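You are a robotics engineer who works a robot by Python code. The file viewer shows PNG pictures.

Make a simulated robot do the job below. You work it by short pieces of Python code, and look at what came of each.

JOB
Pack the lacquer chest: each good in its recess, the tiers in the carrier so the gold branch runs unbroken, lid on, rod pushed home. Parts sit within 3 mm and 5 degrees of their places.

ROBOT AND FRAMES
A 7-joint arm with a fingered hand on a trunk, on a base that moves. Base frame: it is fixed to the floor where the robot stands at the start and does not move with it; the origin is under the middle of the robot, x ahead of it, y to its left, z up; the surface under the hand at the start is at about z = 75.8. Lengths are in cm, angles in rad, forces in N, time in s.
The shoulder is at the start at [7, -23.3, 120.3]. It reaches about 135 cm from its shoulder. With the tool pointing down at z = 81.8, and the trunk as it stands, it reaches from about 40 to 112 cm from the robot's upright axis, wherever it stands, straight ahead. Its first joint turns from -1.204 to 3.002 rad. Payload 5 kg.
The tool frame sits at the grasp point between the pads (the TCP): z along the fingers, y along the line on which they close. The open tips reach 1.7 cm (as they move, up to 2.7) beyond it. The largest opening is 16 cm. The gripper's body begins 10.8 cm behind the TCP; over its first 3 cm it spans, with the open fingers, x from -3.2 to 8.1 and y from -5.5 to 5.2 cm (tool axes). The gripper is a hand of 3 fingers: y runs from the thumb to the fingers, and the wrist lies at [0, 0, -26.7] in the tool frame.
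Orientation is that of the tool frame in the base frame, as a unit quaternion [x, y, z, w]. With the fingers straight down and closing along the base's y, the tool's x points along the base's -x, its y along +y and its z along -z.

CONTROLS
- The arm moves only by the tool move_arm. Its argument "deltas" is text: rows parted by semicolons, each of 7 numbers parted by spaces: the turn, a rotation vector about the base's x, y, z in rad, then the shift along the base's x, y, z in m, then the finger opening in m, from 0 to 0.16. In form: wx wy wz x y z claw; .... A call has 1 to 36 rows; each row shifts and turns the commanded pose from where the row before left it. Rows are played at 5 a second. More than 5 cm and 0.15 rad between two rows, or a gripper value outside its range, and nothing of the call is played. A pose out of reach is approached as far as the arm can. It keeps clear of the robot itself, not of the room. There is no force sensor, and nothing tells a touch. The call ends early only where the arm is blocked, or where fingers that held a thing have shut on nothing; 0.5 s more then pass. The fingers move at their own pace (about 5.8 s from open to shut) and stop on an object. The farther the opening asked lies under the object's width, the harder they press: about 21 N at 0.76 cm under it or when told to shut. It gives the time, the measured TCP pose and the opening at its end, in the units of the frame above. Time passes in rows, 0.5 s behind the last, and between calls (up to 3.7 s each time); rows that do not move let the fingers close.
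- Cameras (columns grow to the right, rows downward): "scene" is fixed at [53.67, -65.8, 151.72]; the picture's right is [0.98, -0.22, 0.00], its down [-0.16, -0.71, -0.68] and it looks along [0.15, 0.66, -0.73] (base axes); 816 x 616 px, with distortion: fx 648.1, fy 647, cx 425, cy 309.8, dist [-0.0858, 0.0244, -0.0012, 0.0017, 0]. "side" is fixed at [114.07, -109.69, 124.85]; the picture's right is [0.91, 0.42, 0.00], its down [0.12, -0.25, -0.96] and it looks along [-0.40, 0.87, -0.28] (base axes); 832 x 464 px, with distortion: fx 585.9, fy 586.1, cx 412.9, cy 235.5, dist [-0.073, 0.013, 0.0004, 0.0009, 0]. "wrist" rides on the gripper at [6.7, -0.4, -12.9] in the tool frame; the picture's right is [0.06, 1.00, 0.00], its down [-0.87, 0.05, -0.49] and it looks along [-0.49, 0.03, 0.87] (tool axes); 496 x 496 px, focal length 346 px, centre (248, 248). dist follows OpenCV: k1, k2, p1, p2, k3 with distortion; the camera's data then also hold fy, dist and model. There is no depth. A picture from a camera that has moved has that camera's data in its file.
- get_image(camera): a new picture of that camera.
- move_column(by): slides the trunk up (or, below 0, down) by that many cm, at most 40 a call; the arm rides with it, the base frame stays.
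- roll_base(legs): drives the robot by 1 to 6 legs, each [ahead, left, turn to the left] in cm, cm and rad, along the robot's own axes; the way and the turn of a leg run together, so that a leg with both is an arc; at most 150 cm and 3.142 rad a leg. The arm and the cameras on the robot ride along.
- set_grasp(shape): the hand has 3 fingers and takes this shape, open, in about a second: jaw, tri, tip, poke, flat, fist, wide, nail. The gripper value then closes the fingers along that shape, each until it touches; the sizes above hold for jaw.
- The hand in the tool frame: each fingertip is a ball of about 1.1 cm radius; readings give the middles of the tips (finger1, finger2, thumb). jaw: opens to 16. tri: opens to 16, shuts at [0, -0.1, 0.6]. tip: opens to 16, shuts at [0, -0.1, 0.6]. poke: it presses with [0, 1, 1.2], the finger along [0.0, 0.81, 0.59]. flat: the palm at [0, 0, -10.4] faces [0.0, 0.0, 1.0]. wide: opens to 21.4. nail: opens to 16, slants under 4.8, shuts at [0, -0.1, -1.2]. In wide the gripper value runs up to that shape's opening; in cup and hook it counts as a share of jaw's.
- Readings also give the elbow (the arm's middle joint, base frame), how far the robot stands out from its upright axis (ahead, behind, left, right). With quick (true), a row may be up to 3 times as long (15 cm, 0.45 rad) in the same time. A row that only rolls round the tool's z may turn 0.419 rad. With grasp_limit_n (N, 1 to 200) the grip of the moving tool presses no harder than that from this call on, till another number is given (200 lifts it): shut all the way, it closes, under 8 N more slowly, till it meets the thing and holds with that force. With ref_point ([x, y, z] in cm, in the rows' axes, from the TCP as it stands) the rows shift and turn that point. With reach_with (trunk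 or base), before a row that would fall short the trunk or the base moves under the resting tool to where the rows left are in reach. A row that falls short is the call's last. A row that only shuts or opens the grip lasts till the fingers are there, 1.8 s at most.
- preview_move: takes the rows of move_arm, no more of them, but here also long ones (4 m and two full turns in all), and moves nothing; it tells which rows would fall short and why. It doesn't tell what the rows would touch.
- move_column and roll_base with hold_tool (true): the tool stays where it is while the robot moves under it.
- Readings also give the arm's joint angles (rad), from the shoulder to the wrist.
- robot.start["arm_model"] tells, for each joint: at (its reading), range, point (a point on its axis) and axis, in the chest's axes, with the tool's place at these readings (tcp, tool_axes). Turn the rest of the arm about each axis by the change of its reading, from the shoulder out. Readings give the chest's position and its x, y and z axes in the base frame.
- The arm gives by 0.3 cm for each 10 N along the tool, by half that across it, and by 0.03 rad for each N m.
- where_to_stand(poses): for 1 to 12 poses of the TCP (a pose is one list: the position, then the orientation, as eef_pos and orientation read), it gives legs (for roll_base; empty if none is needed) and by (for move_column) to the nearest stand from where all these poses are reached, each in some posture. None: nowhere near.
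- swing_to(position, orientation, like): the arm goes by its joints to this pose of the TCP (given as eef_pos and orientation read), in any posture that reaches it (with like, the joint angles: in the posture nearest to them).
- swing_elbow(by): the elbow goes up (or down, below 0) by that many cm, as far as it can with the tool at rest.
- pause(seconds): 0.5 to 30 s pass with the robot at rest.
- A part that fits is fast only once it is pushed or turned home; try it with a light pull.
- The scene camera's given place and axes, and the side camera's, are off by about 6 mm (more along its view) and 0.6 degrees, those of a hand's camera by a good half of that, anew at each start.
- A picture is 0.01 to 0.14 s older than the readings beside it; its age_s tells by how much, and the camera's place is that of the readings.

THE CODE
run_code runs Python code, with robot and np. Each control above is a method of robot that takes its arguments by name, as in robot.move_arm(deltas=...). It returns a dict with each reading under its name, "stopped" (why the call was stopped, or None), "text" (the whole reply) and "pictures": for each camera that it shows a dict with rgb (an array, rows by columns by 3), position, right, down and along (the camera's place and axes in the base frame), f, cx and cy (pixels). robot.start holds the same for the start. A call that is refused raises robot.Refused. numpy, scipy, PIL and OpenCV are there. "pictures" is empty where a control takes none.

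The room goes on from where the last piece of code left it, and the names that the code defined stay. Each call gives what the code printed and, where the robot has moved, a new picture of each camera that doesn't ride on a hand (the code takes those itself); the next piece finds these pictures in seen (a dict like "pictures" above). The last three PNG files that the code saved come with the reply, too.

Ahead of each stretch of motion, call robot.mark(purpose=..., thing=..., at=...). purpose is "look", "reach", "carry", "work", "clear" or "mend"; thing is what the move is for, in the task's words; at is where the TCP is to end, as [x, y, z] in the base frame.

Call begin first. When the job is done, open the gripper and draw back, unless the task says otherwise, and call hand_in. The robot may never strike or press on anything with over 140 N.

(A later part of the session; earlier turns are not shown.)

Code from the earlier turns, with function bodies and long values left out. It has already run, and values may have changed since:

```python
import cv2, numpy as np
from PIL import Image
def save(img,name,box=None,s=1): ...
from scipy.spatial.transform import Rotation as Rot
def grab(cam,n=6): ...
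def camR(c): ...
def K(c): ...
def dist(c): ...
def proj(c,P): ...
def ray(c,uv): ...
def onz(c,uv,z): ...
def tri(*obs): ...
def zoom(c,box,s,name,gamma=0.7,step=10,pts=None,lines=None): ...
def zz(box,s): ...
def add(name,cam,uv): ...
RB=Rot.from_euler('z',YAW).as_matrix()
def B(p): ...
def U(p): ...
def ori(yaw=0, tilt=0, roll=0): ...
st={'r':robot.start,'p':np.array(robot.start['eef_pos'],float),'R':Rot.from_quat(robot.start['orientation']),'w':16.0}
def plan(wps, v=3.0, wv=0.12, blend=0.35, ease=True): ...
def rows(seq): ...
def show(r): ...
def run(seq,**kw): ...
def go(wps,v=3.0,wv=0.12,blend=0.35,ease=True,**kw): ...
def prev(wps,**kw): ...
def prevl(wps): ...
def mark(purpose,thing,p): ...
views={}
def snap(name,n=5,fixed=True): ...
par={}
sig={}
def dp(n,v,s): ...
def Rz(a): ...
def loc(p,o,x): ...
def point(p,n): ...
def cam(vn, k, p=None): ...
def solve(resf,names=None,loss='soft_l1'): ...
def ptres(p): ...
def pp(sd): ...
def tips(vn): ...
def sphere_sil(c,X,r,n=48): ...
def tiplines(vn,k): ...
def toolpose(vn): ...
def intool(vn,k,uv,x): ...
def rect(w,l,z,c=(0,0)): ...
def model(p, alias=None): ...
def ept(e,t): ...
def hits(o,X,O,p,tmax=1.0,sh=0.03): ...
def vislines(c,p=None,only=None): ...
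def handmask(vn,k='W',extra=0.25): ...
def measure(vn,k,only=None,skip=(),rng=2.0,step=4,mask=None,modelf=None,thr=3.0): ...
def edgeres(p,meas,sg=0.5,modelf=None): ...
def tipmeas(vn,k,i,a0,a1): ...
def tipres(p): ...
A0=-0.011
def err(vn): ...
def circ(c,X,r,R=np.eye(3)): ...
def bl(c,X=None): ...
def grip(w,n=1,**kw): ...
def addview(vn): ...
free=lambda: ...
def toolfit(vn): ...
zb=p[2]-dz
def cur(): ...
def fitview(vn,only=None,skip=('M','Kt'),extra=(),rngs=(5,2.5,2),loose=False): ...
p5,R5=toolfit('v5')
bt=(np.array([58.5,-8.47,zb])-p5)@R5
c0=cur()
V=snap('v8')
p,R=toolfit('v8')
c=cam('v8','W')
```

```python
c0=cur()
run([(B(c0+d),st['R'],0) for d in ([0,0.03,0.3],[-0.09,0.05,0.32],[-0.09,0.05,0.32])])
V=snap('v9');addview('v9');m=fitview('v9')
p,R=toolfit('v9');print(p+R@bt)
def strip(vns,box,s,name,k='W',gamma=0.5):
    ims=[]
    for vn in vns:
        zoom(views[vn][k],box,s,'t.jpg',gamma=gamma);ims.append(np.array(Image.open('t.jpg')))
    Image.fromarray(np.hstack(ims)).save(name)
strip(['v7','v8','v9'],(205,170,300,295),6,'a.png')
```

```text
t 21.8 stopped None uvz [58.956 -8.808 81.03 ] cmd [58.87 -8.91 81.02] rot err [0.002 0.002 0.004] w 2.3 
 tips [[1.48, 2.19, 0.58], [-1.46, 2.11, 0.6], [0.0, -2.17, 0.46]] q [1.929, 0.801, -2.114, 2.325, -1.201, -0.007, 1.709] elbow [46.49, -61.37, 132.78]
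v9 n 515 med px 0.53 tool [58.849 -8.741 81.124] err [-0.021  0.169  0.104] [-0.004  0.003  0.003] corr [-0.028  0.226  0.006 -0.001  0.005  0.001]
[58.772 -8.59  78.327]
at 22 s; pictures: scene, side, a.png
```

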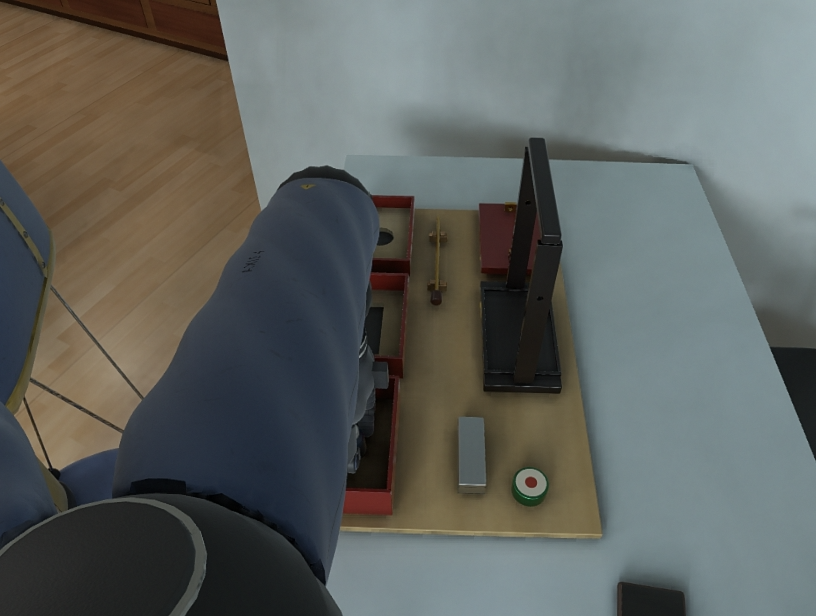

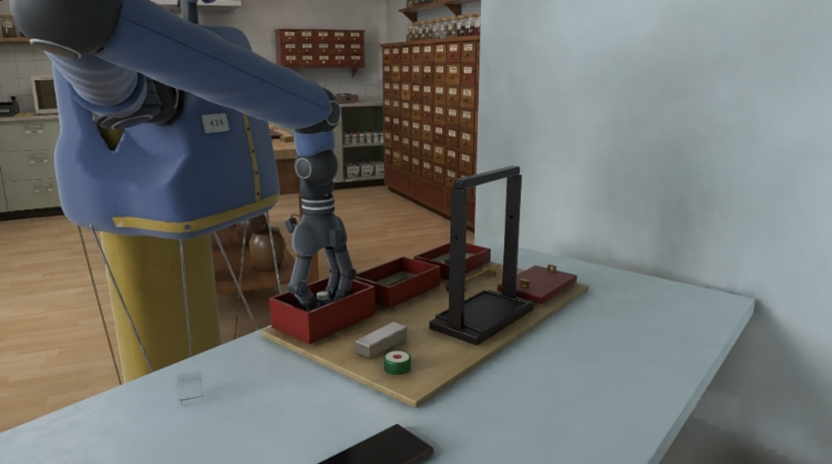

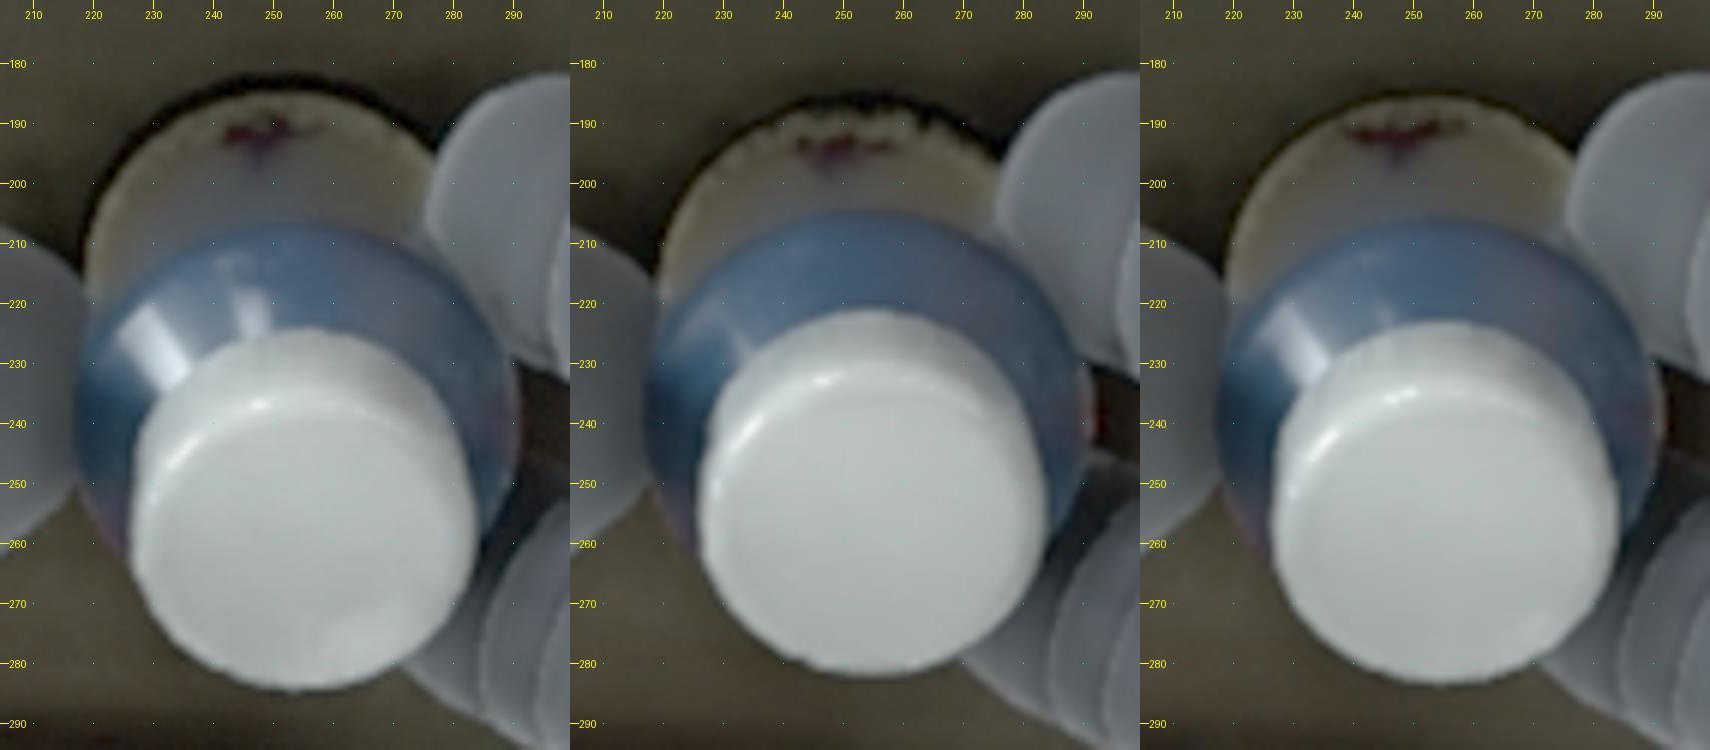

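```python
c0=cur()
run([(B(c0+d),st['R'],0) for d in ([0,0,-0.15],[0,0,-0.32],[0.03,0,-0.5])])
V=snap('v10');addview('v10');m=fitview('v10')
p,R=toolfit('v10');print(p+R@bt)
strip(['v6','v9','v10'],(205,170,300,295),6,'a.png')
```

```text
t 22.8 stopped None uvz [58.856 -8.781 80.63 ] cmd [58.9  -8.91 80.52] rot err [0.002 0.002 0.004] w 2.24 
 tips [[1.48, 2.19, 0.58], [-1.46, 2.11, 0.6], [-0.02, -2.33, 0.5]] q [1.92, 0.801, -2.115, 2.321, -1.199, -0.016, 1.707] elbow [46.9, -61.52, 132.66]
v10 n 478 med px 0.56 tool [58.776 -8.765 80.628] err [-0.124  0.145  0.108] [-0.003  0.003  0.003] corr [ 0.111  0.26  -0.021 -0.001  0.006 -0.001]
[58.699 -8.611 77.832]
at 23 s; pictures: scene, side, a.png
```

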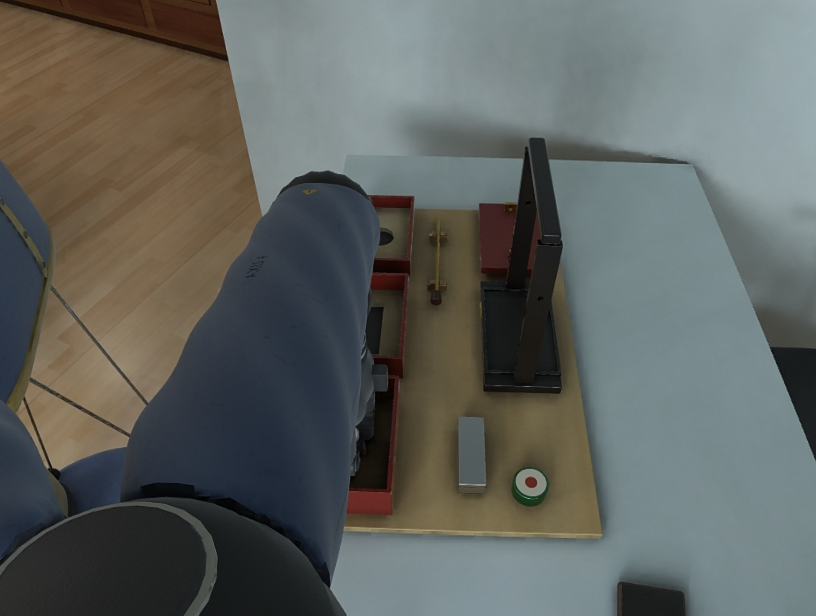

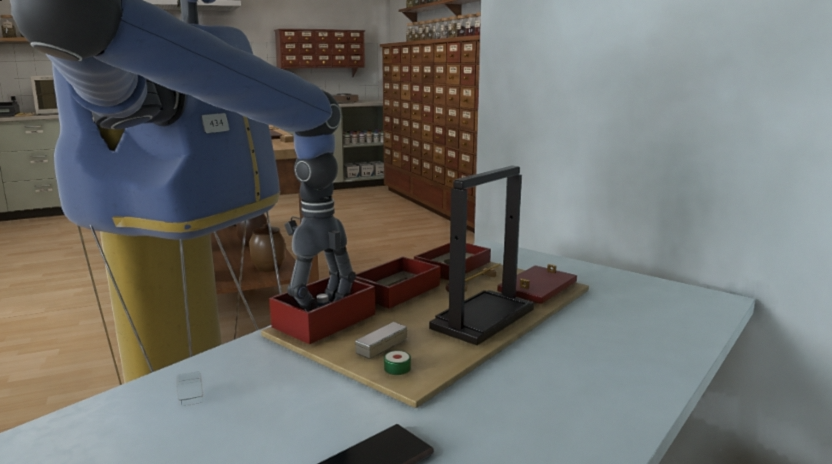

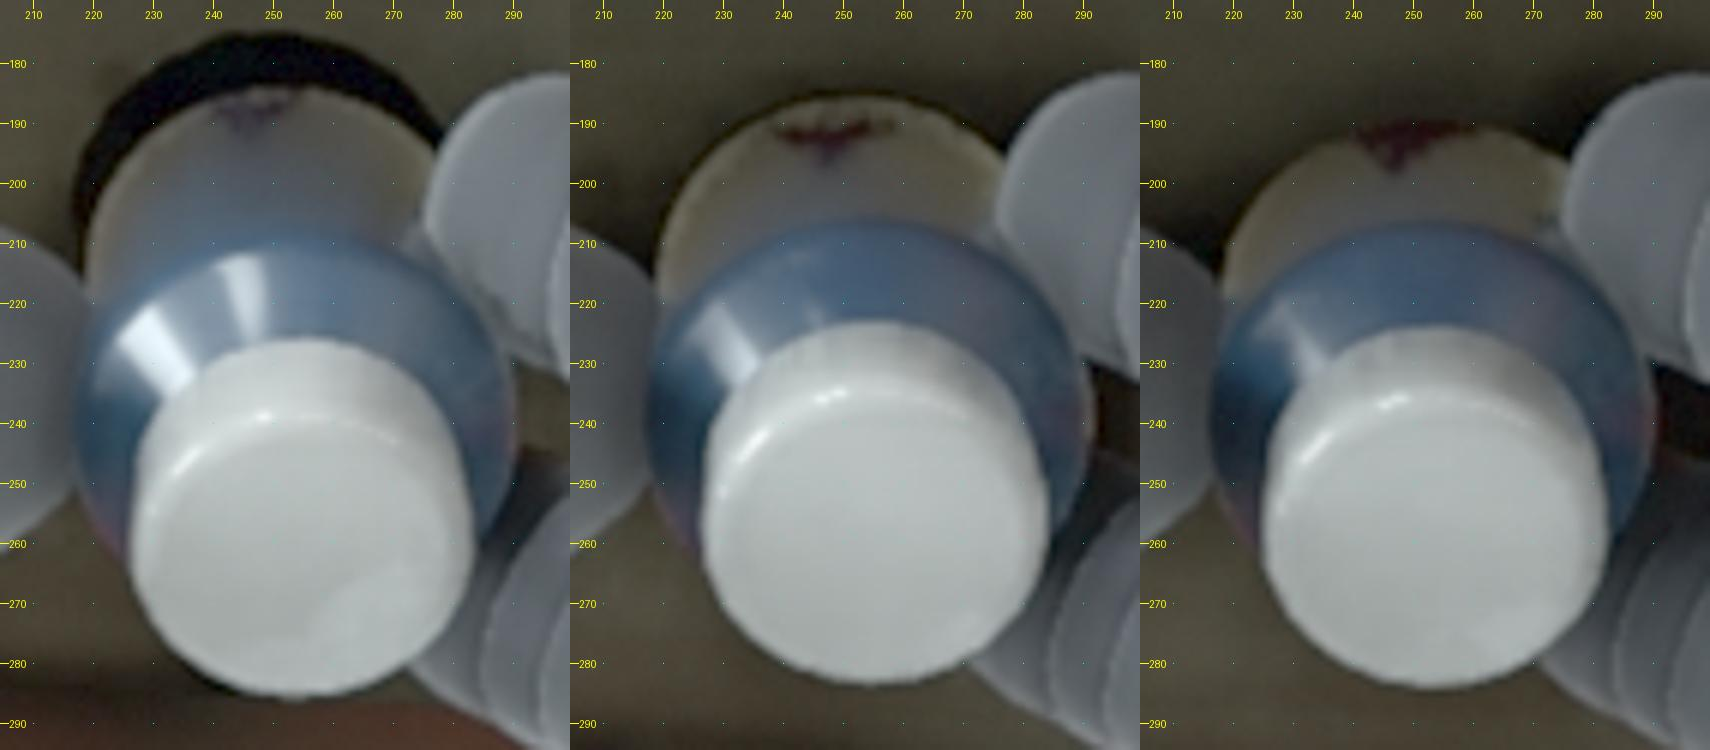

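```python
def intool(vn,k,uv,x):
    c=cam(vn,k);p,R=toolfit(vn);o=(c['position']-p)@R;d=ray(c,uv)@R;return o+d*(x-o[0])/d[0]
def tritool(vn,*o):
    X,e=tri(*[(cam(vn,k),np.array(uv)) for k,uv in o]);p,R=toolfit(vn);return (X-p)@R,e
print(tritool('v2',('W',(406,206)),('S',(426,409)),('D',(347.3,264.3))))
print(tritool('v2',('W',(117,228)),('S',(520,399)),('D',(397.3,272))))
print(tritool('v2',('W',(490,262)),('S',(419,388)),('D',(342.7,241))))
print(tritool('v2',('S',(542,383)),('D',(406.5,254.5))))
for vn,a,b in [('v1',(487,216),(10,221)),('v2',(406,206),(117,228)),('v4',(360,200),(157,228))]: print(vn,intool(vn,'W',a,2.8),intool(vn,'W',b,1.3))
```

```text
(array([ 2.534,  5.681, -1.452]), [array([-0.3,  1.4]), array([0.2, 0.3]), array([-0.2,  0. ])])
(array([ 1.296, -4.796, -2.171]), [array([-0.3,  0.9]), array([-0.1,  0.3]), array([ 0., -0.])])
(array([ 2.608,  6.453, -5.481]), [array([4.9, 3.3]), array([0.4, 0.7]), array([0.3, 0.3])])
(array([ 1.392, -6.793, -5.598]), [array([ 0.3, -0.4]), array([-0.3,  0.2])])
v1 [ 2.8    8.025 -2.465] [ 1.3   -8.606 -2.063]
v2 [ 2.8    5.387 -2.007] [ 1.3   -4.805 -2.109]
v4 [ 2.8    3.836 -1.704] [ 1.3   -3.416 -1.919]
at 23 s; pictures: none, as the robot has not moved
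```

```python
mark('clear','bottle (good)',(58.9,-8.9,87))
c0=cur()
run([(B(c0+[0.03,0,-0.08]),st['R'],0),(B(c0+[0.03,0,-0.08]),st['R'],4.5)])
V=snap('v11',fixed=False);addview('v11')
go([((59.2,-8.9,87.5),None,5.5)],v=2.5)
V=snap('v12');addview('v12')
mark('reach','steel box (good)',(74.15,-8.85,79.7))
go([((72,-8.85,88.5),None,11),((74.15,-8.85,83),None,11.6)],v=2.5,blend=0.5)
V=snap('v13');addview('v13');m=fitview('v13',skip=('M','Kt','A'))
zoom(views['v12']['W'],(0,0,496,496),2,'a.png',step=20,lines=vislines(cam('v12','W'),only='A')+bl(cam('v12','W'),loc(par,'A',[0,0,par['flo']])))
zoom(V['W'],(0,0,496,496),2.5,'b.png',step=20,lines=vislines(cam('v13','W'))+tiplines('v13','W'))
```

```text
t 24.4 stopped None uvz [58.885 -8.774 80.46 ] cmd [58.93 -8.91 80.44] rot err [0.002 0.002 0.004] w 4.5 
 tips [[1.47, 3.3, 0.53], [-1.59, 3.3, 0.58], [-0.05, -3.5, 0.58]] q [1.918, 0.799, -2.115, 2.32, -1.197, -0.017, 1.705] elbow [46.53, -61.43, 132.38]
t 25.6 stopped None uvz [59.286 -8.807 87.6  ] cmd [59.2 -8.9 87.5] rot err [0.004 0.002 0.004] w 5.42 
 tips [[1.43, 3.81, 0.64], [-1.51, 3.82, 0.69], [0.01, -3.99, 0.54]] q [2.032, 0.819, -2.068, 2.346, -1.25, 0.117, 1.724] elbow [44.48, -62.12, 136.46]
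t 29.0 stopped None uvz [74.126 -8.711 82.92 ] cmd [74.15 -8.85 83.  ] rot err [0.    0.    0.002] w 11.5 
 tips [[1.44, 6.8, 0.68], [-1.46, 6.87, 0.64], [0.01, -7.04, 0.47]] q [1.946, 0.768, -2.124, 1.99, -1.203, 0.124, 1.426] elbow [47.33, -59.74, 134.04]
v13 n 205 med px 0.22 tool [74.056 -8.767 83.003] err [-0.094  0.083  0.003] [0.002 0.005 0.007] corr [ 0.142  0.043 -0.01  -0.007 -0.001  0.002]
at 29 s; pictures: scene, side, a.png, b.png
```

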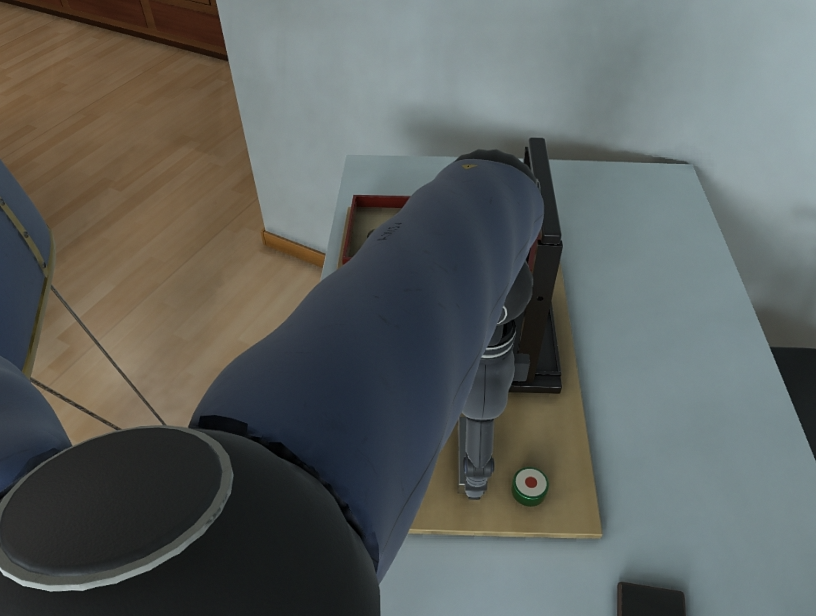

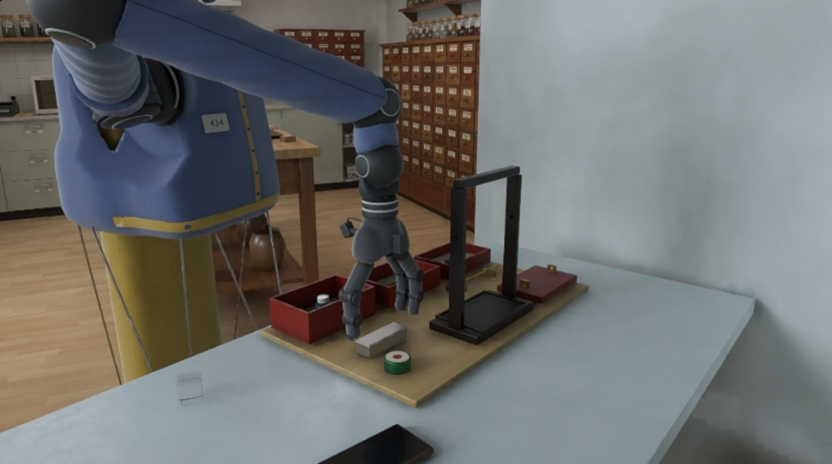

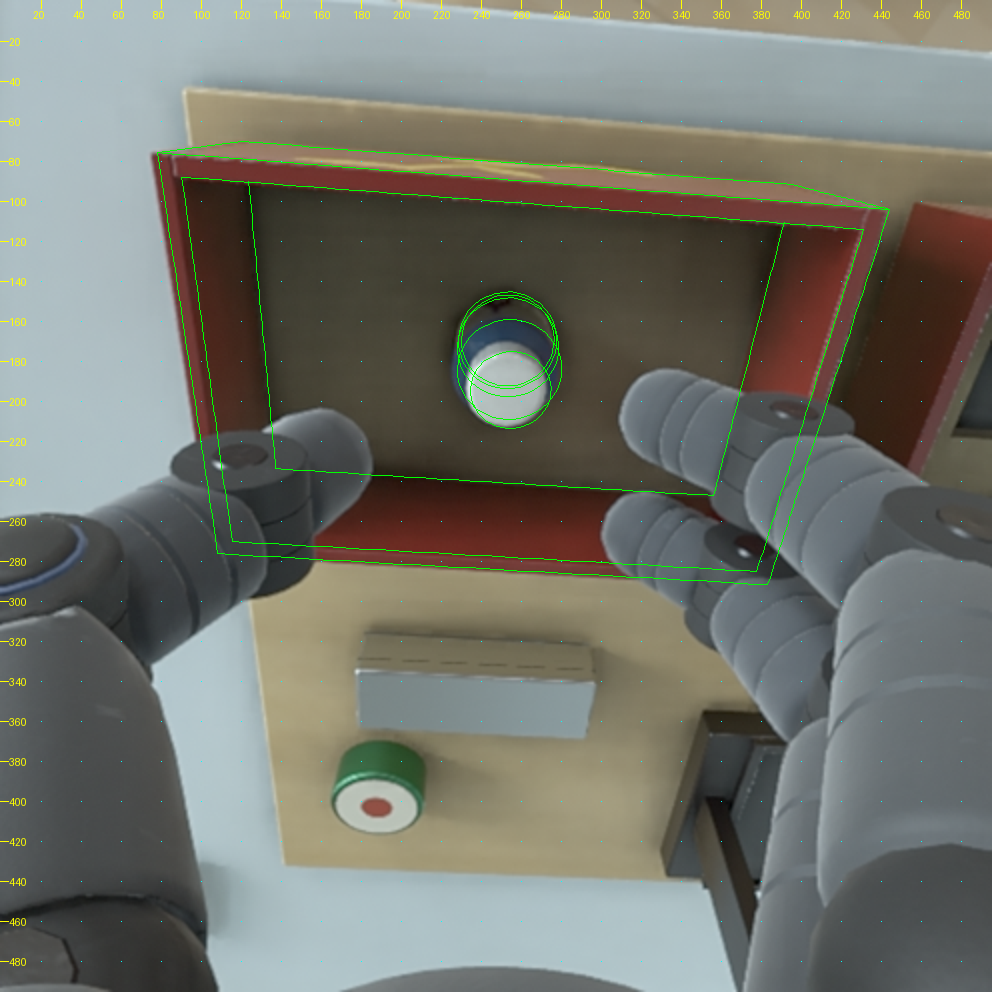

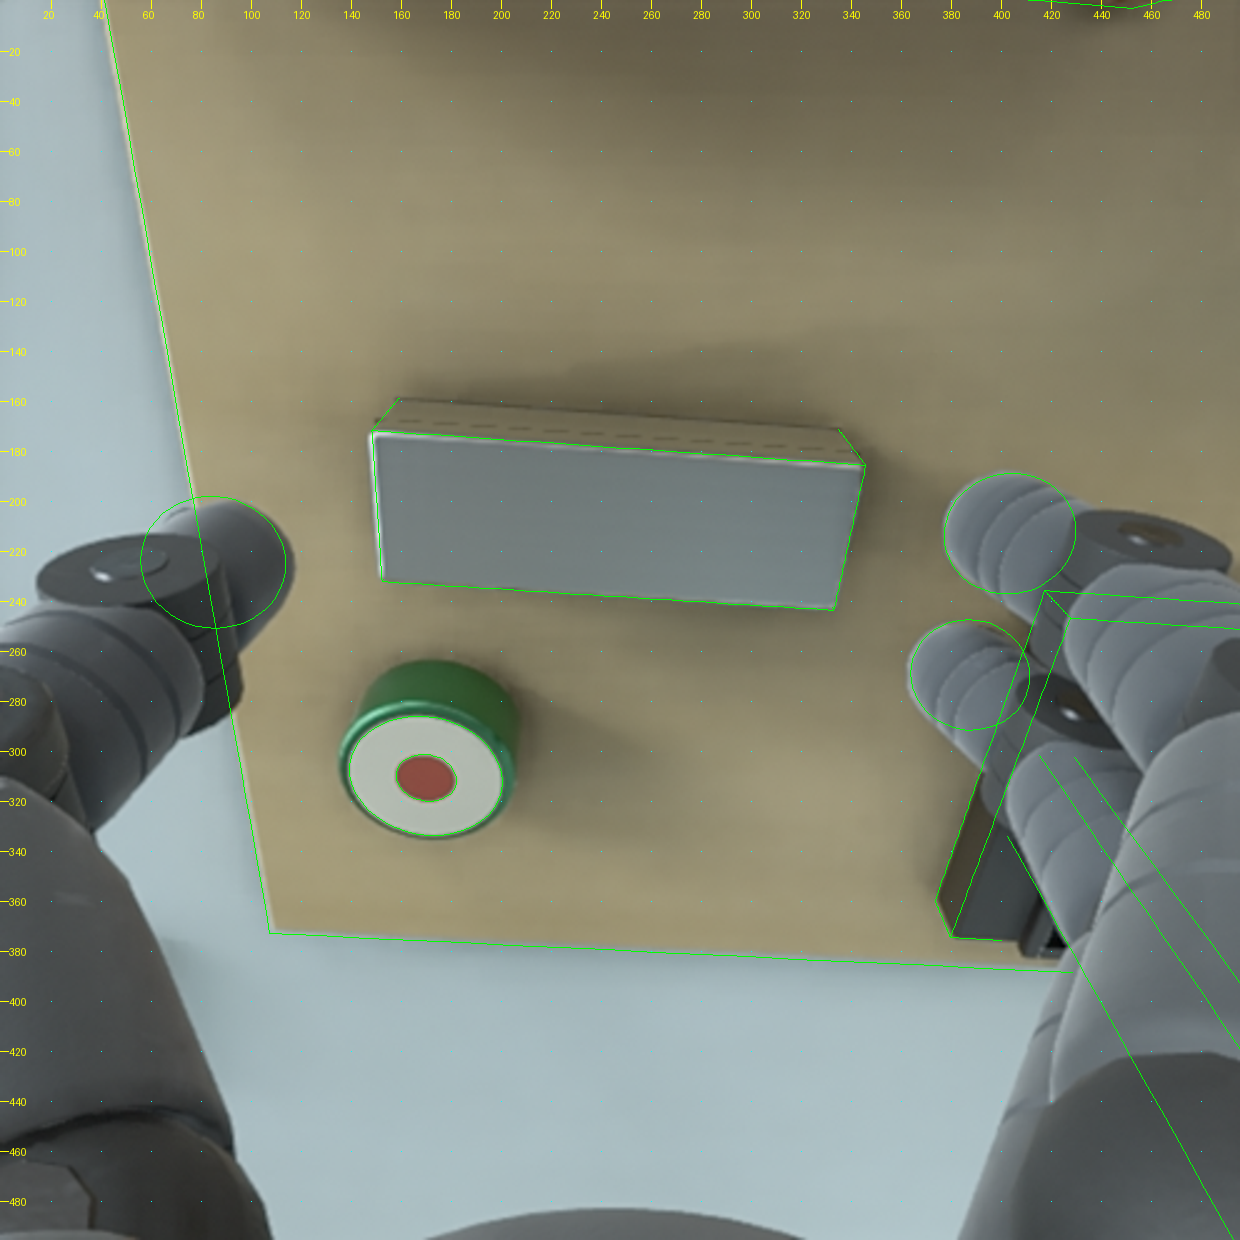

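```python
def RO(p,o): 
    a,b=p.get(o+'tx',0),p.get(o+'ty',0)
    return Rz(p[o+'a']) if a==0 and b==0 else Rot.from_rotvec([a,b,0]).as_matrix()@Rz(p[o+'a'])
def loc(p,o,x): return np.array(x,float)@RO(p,o).T+[p[o+'u'],p[o+'v'],p['z0']+p.get(o+'z',0)]
def hits(o,X,O,p,tmax=1.0,sh=0.03):
    h=np.zeros(len(X),bool)
    for ob,lo,hi in O:
        R=RO(p,ob);c=loc(p,ob,[0,0,0]);a=(o-c)@R;d=(X-o)@R
        with np.errstate(all='ignore'): t1=(np.array(lo)+sh-a)/d;t2=(np.array(hi)-sh-a)/d
        tn=np.minimum(t1,t2).max(1);tf=np.maximum(t1,t2).min(1)
        h|=(tn<tf)&(tn<tmax)&(tf>0)
    return h
for o in 'ABCLX': dp(o+'z',0,1e-3);dp(o+'tx',0,1e-4);dp(o+'ty',0,1e-4)
go([((74.2,-8.93,79.68),ori(A0-0.003),11.0)],v=1.2)
r=grip(0,1,grasp_limit_n=10)
V=snap('v14');addview('v14');m=fitview('v14',skip=('M','Kt','A','X'))
zoom(V['W'],(0,100,496,400),3,'a.png',step=20,lines=vislines(cam('v14','W'))+tiplines('v14','W'))
zoom(V['D'],(330,280,440,380),9,'b.png',lines=tiplines('v14','D'))
```

```text
t 30.4 stopped None uvz [74.364 -8.836 79.71 ] cmd [74.2  -8.93 79.68] rot err [ 0.004  0.002 -0.003] w 11.0 
 tips [[1.49, 6.51, 0.81], [-1.45, 6.47, 0.72], [-0.03, -6.6, 0.48]] q [1.895, 0.763, -2.129, 1.969, -1.178, 0.086, 1.422] elbow [48.29, -59.96, 132.04]
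t 32.0 stopped None uvz [74.362 -8.827 79.7  ] cmd [74.2  -8.93 79.68] rot err [ 0.004  0.002 -0.003] w 9.52 
 tips [[1.49, 5.83, 0.68], [-1.53, 5.76, 0.71], [0.05, -5.97, 0.54]] q [1.895, 0.763, -2.129, 1.969, -1.178, 0.086, 1.422] elbow [48.29, -59.96, 132.04]
v14 n 73 med px 0.08 tool [74.304 -8.73  79.675] err [ 0.104  0.2   -0.005] [ 0.003  0.001 -0.002] corr [ 0.031  0.269  0.027  0.001 -0.001  0.001]
at 32 s; pictures: scene, side, a.png, b.png
```

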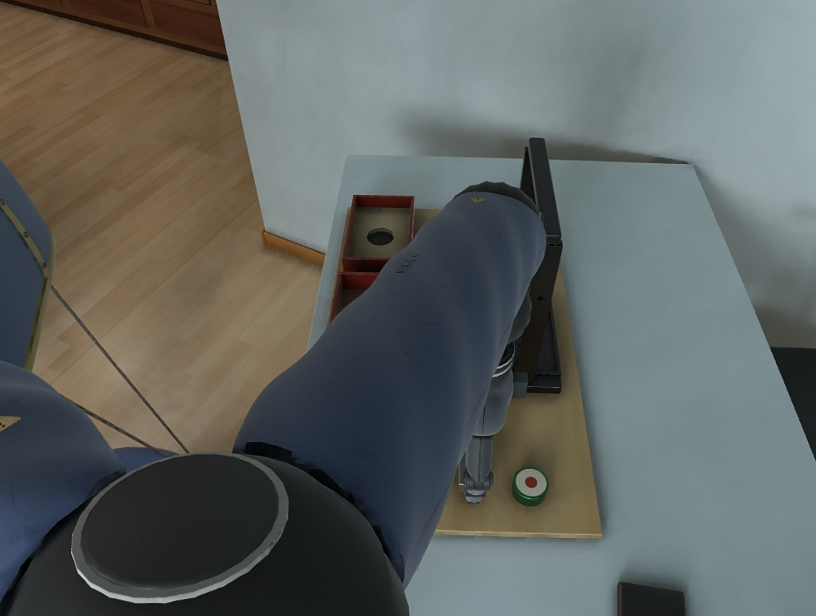

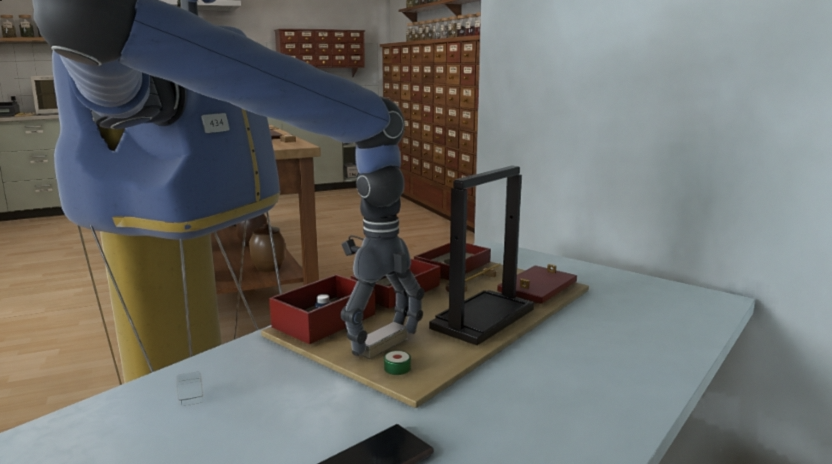

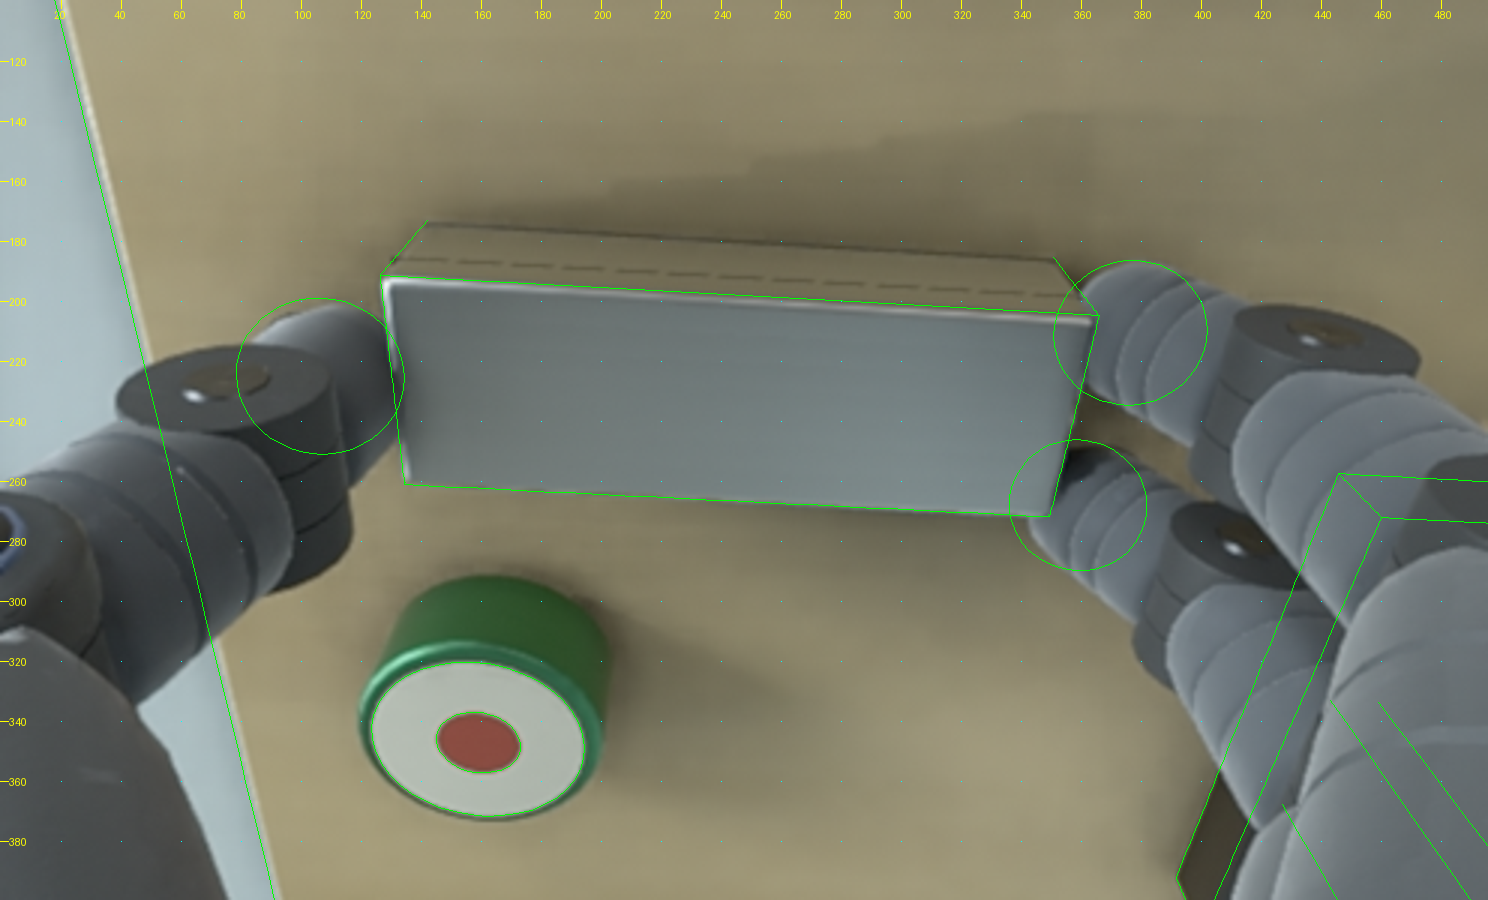

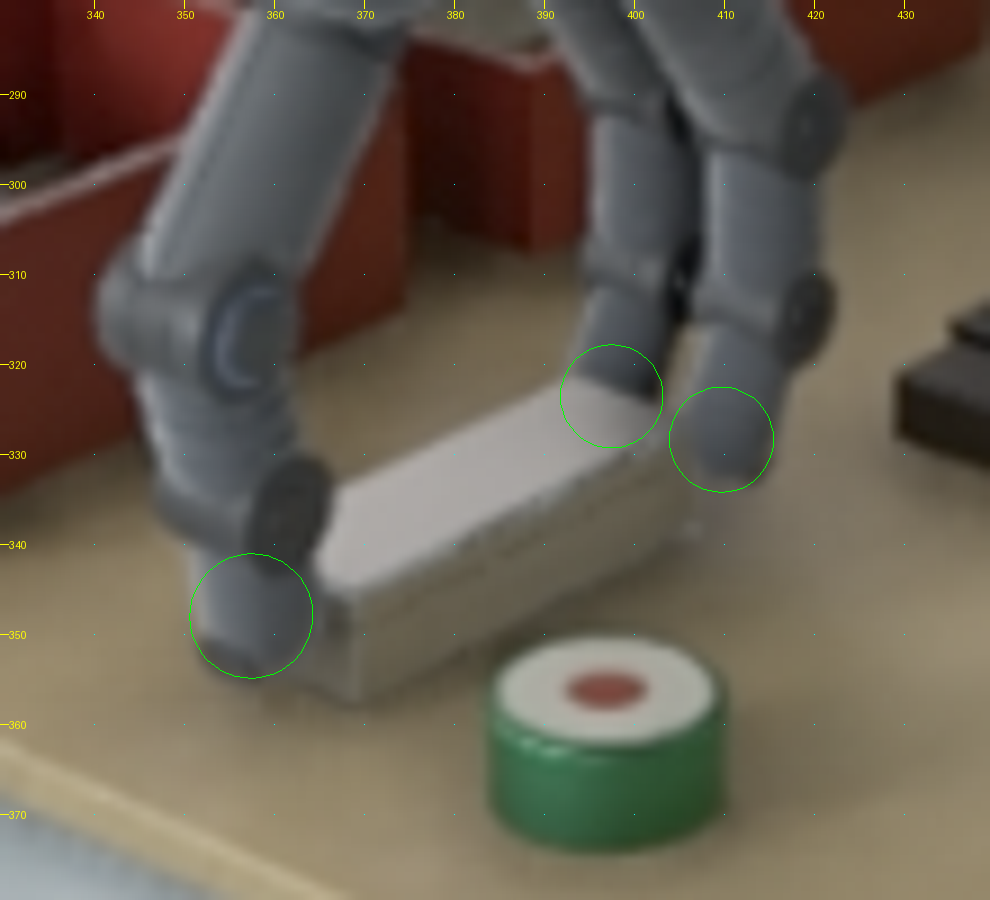

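```python
def inhand(vn,o):
    p,R=toolfit(vn);return (loc(par,o,[0,0,0])-p)@R,R.T@RO(par,o)
def setpose(o,c,Rm):
    a=np.arctan2(Rm[1,0]-Rm[0,1],Rm[0,0]+Rm[1,1]);t=Rot.from_matrix(Rm@Rz(a).T).as_rotvec()
    for n,v in zip(('u','v','z','a','tx','ty'),(c[0],c[1],c[2]-par['z0'],a,t[0],t[1])): par[o+n]=float(v)
def carry(vn,o,ih,sp=0.15,sr=0.03):
    p,R=toolfit(vn);setpose(o,p+R@ih[0],R@ih[1])
    for n in('u','v','z'): sig[o+n]=(par[o+n],sp)
    for n in('a','tx','ty'): sig[o+n]=(par[o+n],sr)
def fitobj(vns,o,dof=('u','v','z','a','tx','ty'),rngs=(4,2.5,2),skip=(),cams='W',only=None):
    if isinstance(vns,str): vns=[vns]
    for rng in rngs:
        m={(vn,k):measure(vn,k,only=only or [o],skip=skip,rng=rng if k=='W' else max(1.25,rng/2),mask=handmask(vn,k)) for vn in vns for k in cams}
        sd,s=solve(lambda p:edgeres(p,m,0.7),[o+n for n in dof])
    print(o,'n',len(s.fun),'med %.2f'%(np.median(abs(edgeres(par,m)))*.5),end=' ');pp(sd);return m
fitobj('v14','X',('u','v','a'));ihX=inhand('v14','X');print(ihX)
mark('carry','steel box (good)',(59.5,12.3,80.6))
go([((74.2,-8.5,88),None,0),((59.5,12.25,88.5),None,0),((59.5,12.25,83.3),None,0)],v=2.5,blend=0.45)
V=snap('v15');addview('v15');carry('v15','X',ihX);m=fitview('v15',skip=('M','Kt','A','X'));carry('v15','X',ihX);print(loc(par,'X',[0,0,0]));fitobj('v15','X')
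zoom(V['W'],(0,0,496,496),3,'a.png',step=20,lines=vislines(cam('v15','W'))+tiplines('v15','W'))
```

```text
X n 118 med 0.27 Xu=74.134(0.004)  Xv=-8.805(0.019)  Xa=-0.013(0.001)
(array([ 0.167, -0.085,  2.62 ]), array([[-1.   ,  0.003,  0.001],
       [ 0.003,  1.   ,  0.003],
       [-0.001,  0.003, -1.   ]]))
t 36.0 stopped None uvz [59.694 12.433 83.26 ] cmd [59.5  12.25 83.3 ] rot err [ 0.004  0.002 -0.003] w 9.48 
 tips [[1.45, 5.71, 0.69], [-1.53, 5.76, 0.71], [0.05, -5.97, 0.54]] q [1.885, 0.403, -1.981, 2.112, -1.183, 0.103, 1.934] elbow [57.74, -41.93, 135.23]
v15 n 649 med px 0.36 tool [59.568 12.38  83.283] err [ 0.068  0.13  -0.017] [-0.     0.001 -0.002] corr [ 0.033  0.155 -0.082 -0.     0.001 -0.001]
[59.398 12.297 80.663]
X n 123 med 0.08 Xu=59.436(0.020)  Xv=12.239(0.014)  Xz=3.547(0.025)  Xa=-0.015(0.004)  Xtx=-0.010(0.009)  Xty=-0.006(0.005)
at 36 s; pictures: scene, side, a.png
```

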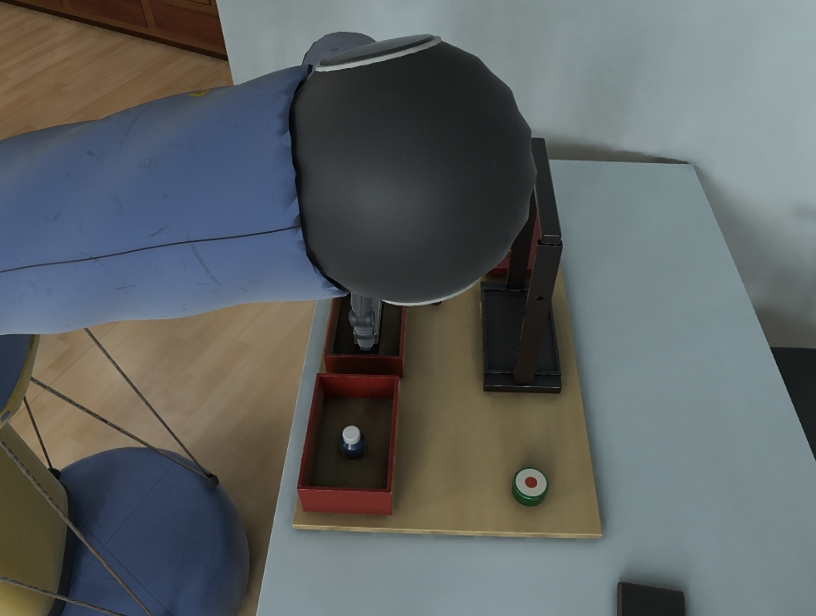

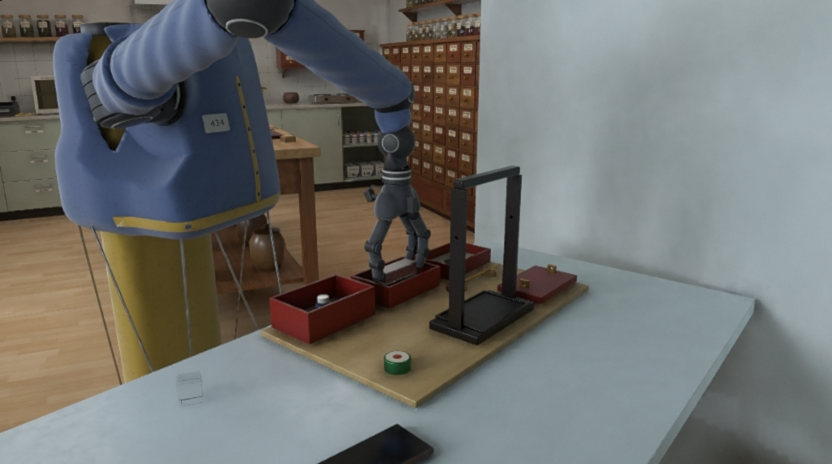

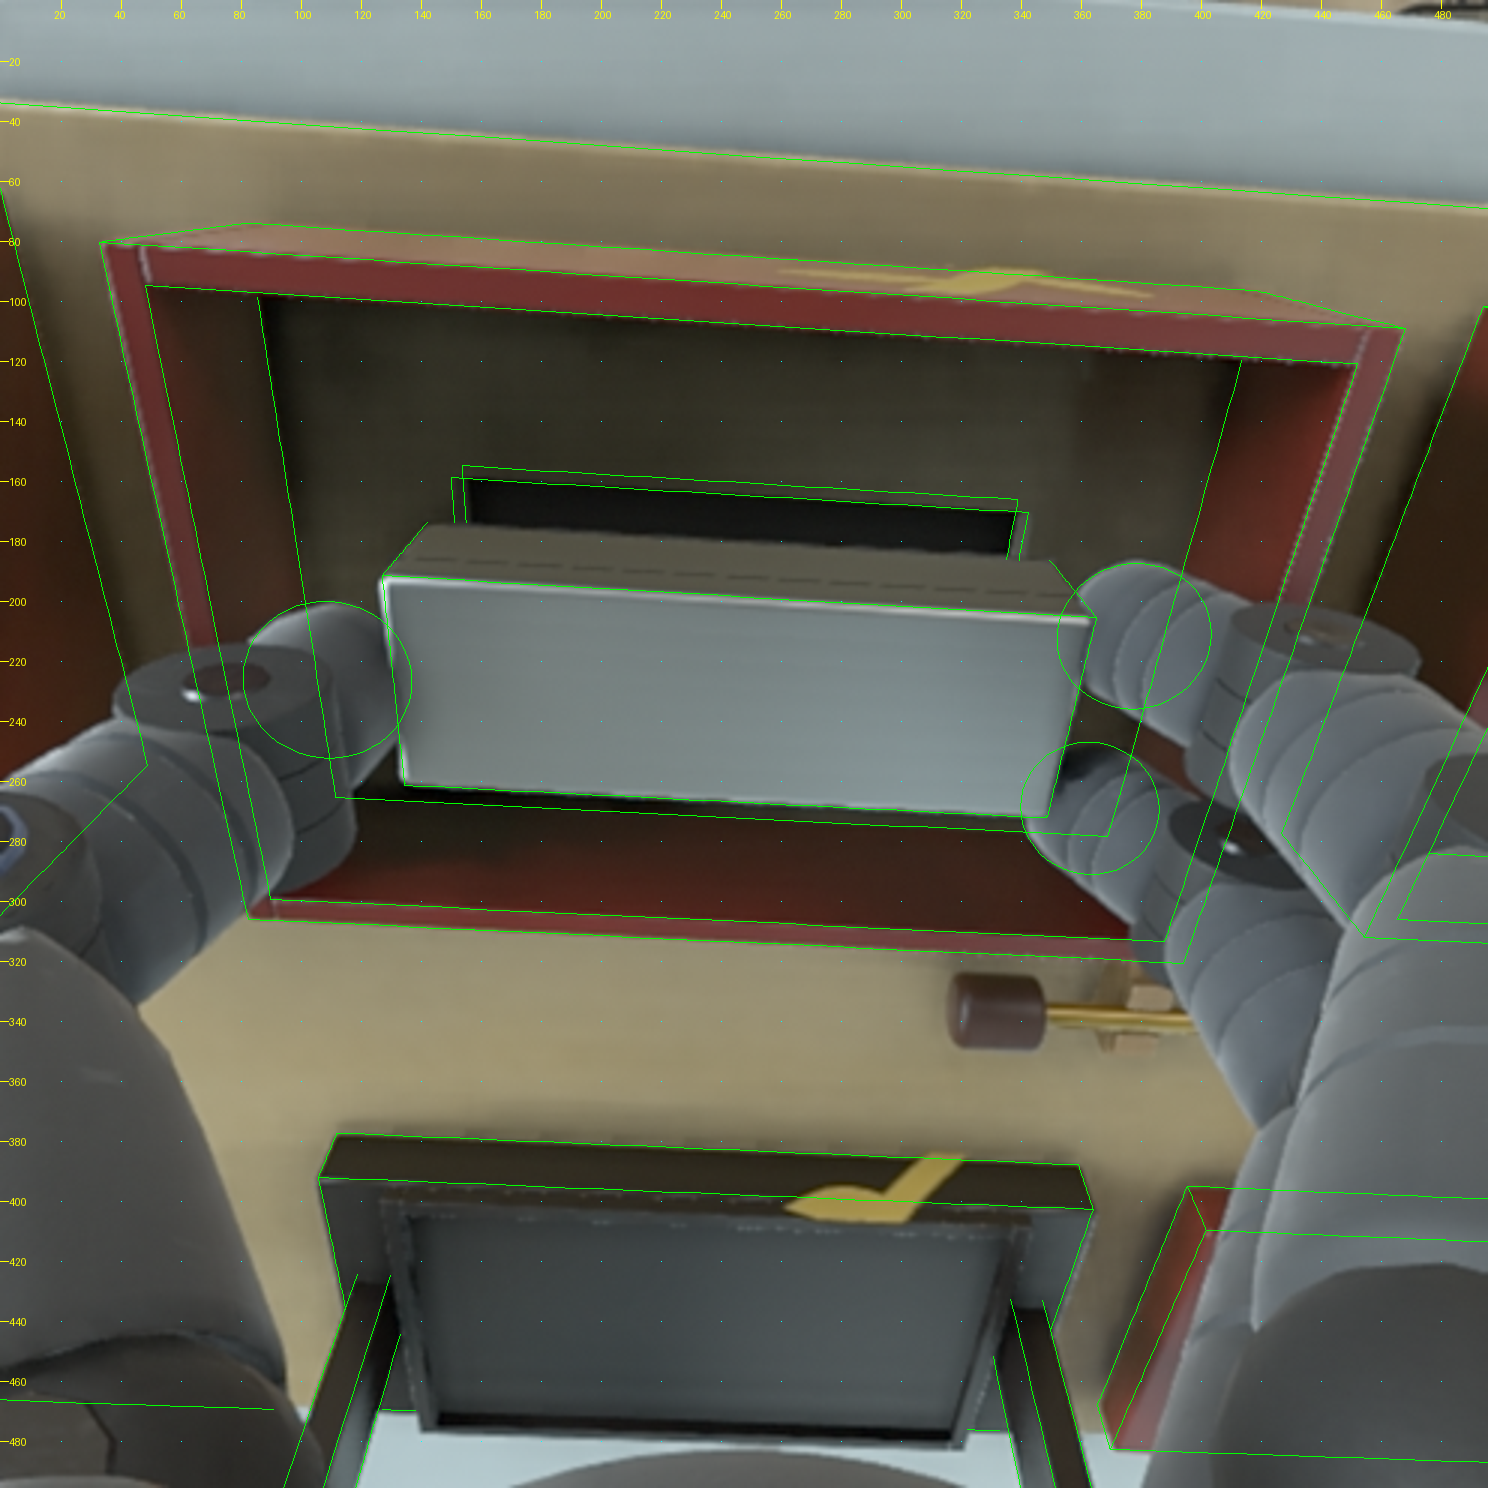

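```python
ihX=inhand('v15','X')
def rz(a): return Rot.from_euler('z',a)
go([(cur()+[-0.12,0.05,-1.72],rz(0.005)*st['R'],0)],v=0.7)
V=snap('v16');addview('v16');carry('v16','X',ihX);m=fitview('v16',skip=('M','Kt','A','X'));carry('v16','X',ihX);print(loc(par,'X',[0,0,0]));fitobj('v16','X')
zoom(V['W'],(115,150,385,230),6,'a.png',gamma=0.5,lines=vislines(cam('v16','W')))
zoom(V['W'],(115,150,385,230),6,'b.png',gamma=0.5)
```

```text
t 37.5 stopped None uvz [59.513 12.377 81.69 ] cmd [59.38 12.3  81.58] rot err [0.004 0.002 0.   ] w 9.48 
 tips [[1.45, 5.71, 0.69], [-1.53, 5.76, 0.71], [0.05, -5.97, 0.54]] q [1.861, 0.4, -1.99, 2.108, -1.175, 0.077, 1.923] elbow [57.93, -42.13, 134.21]
v16 n 599 med px 0.41 tool [59.351 12.334 81.572] err [-0.029  0.034 -0.008] [0.    0.002 0.002] corr [-0.148  0.096 -0.086 -0.001  0.003  0.001]
[59.218 12.193 78.892]
X n 127 med 0.07 Xu=59.205(0.019)  Xv=12.190(0.013)  Xz=1.822(0.023)  Xa=-0.006(0.004)  Xtx=-0.008(0.009)  Xty=0.002(0.004)
at 37 s; pictures: scene, side, a.png, b.png
```

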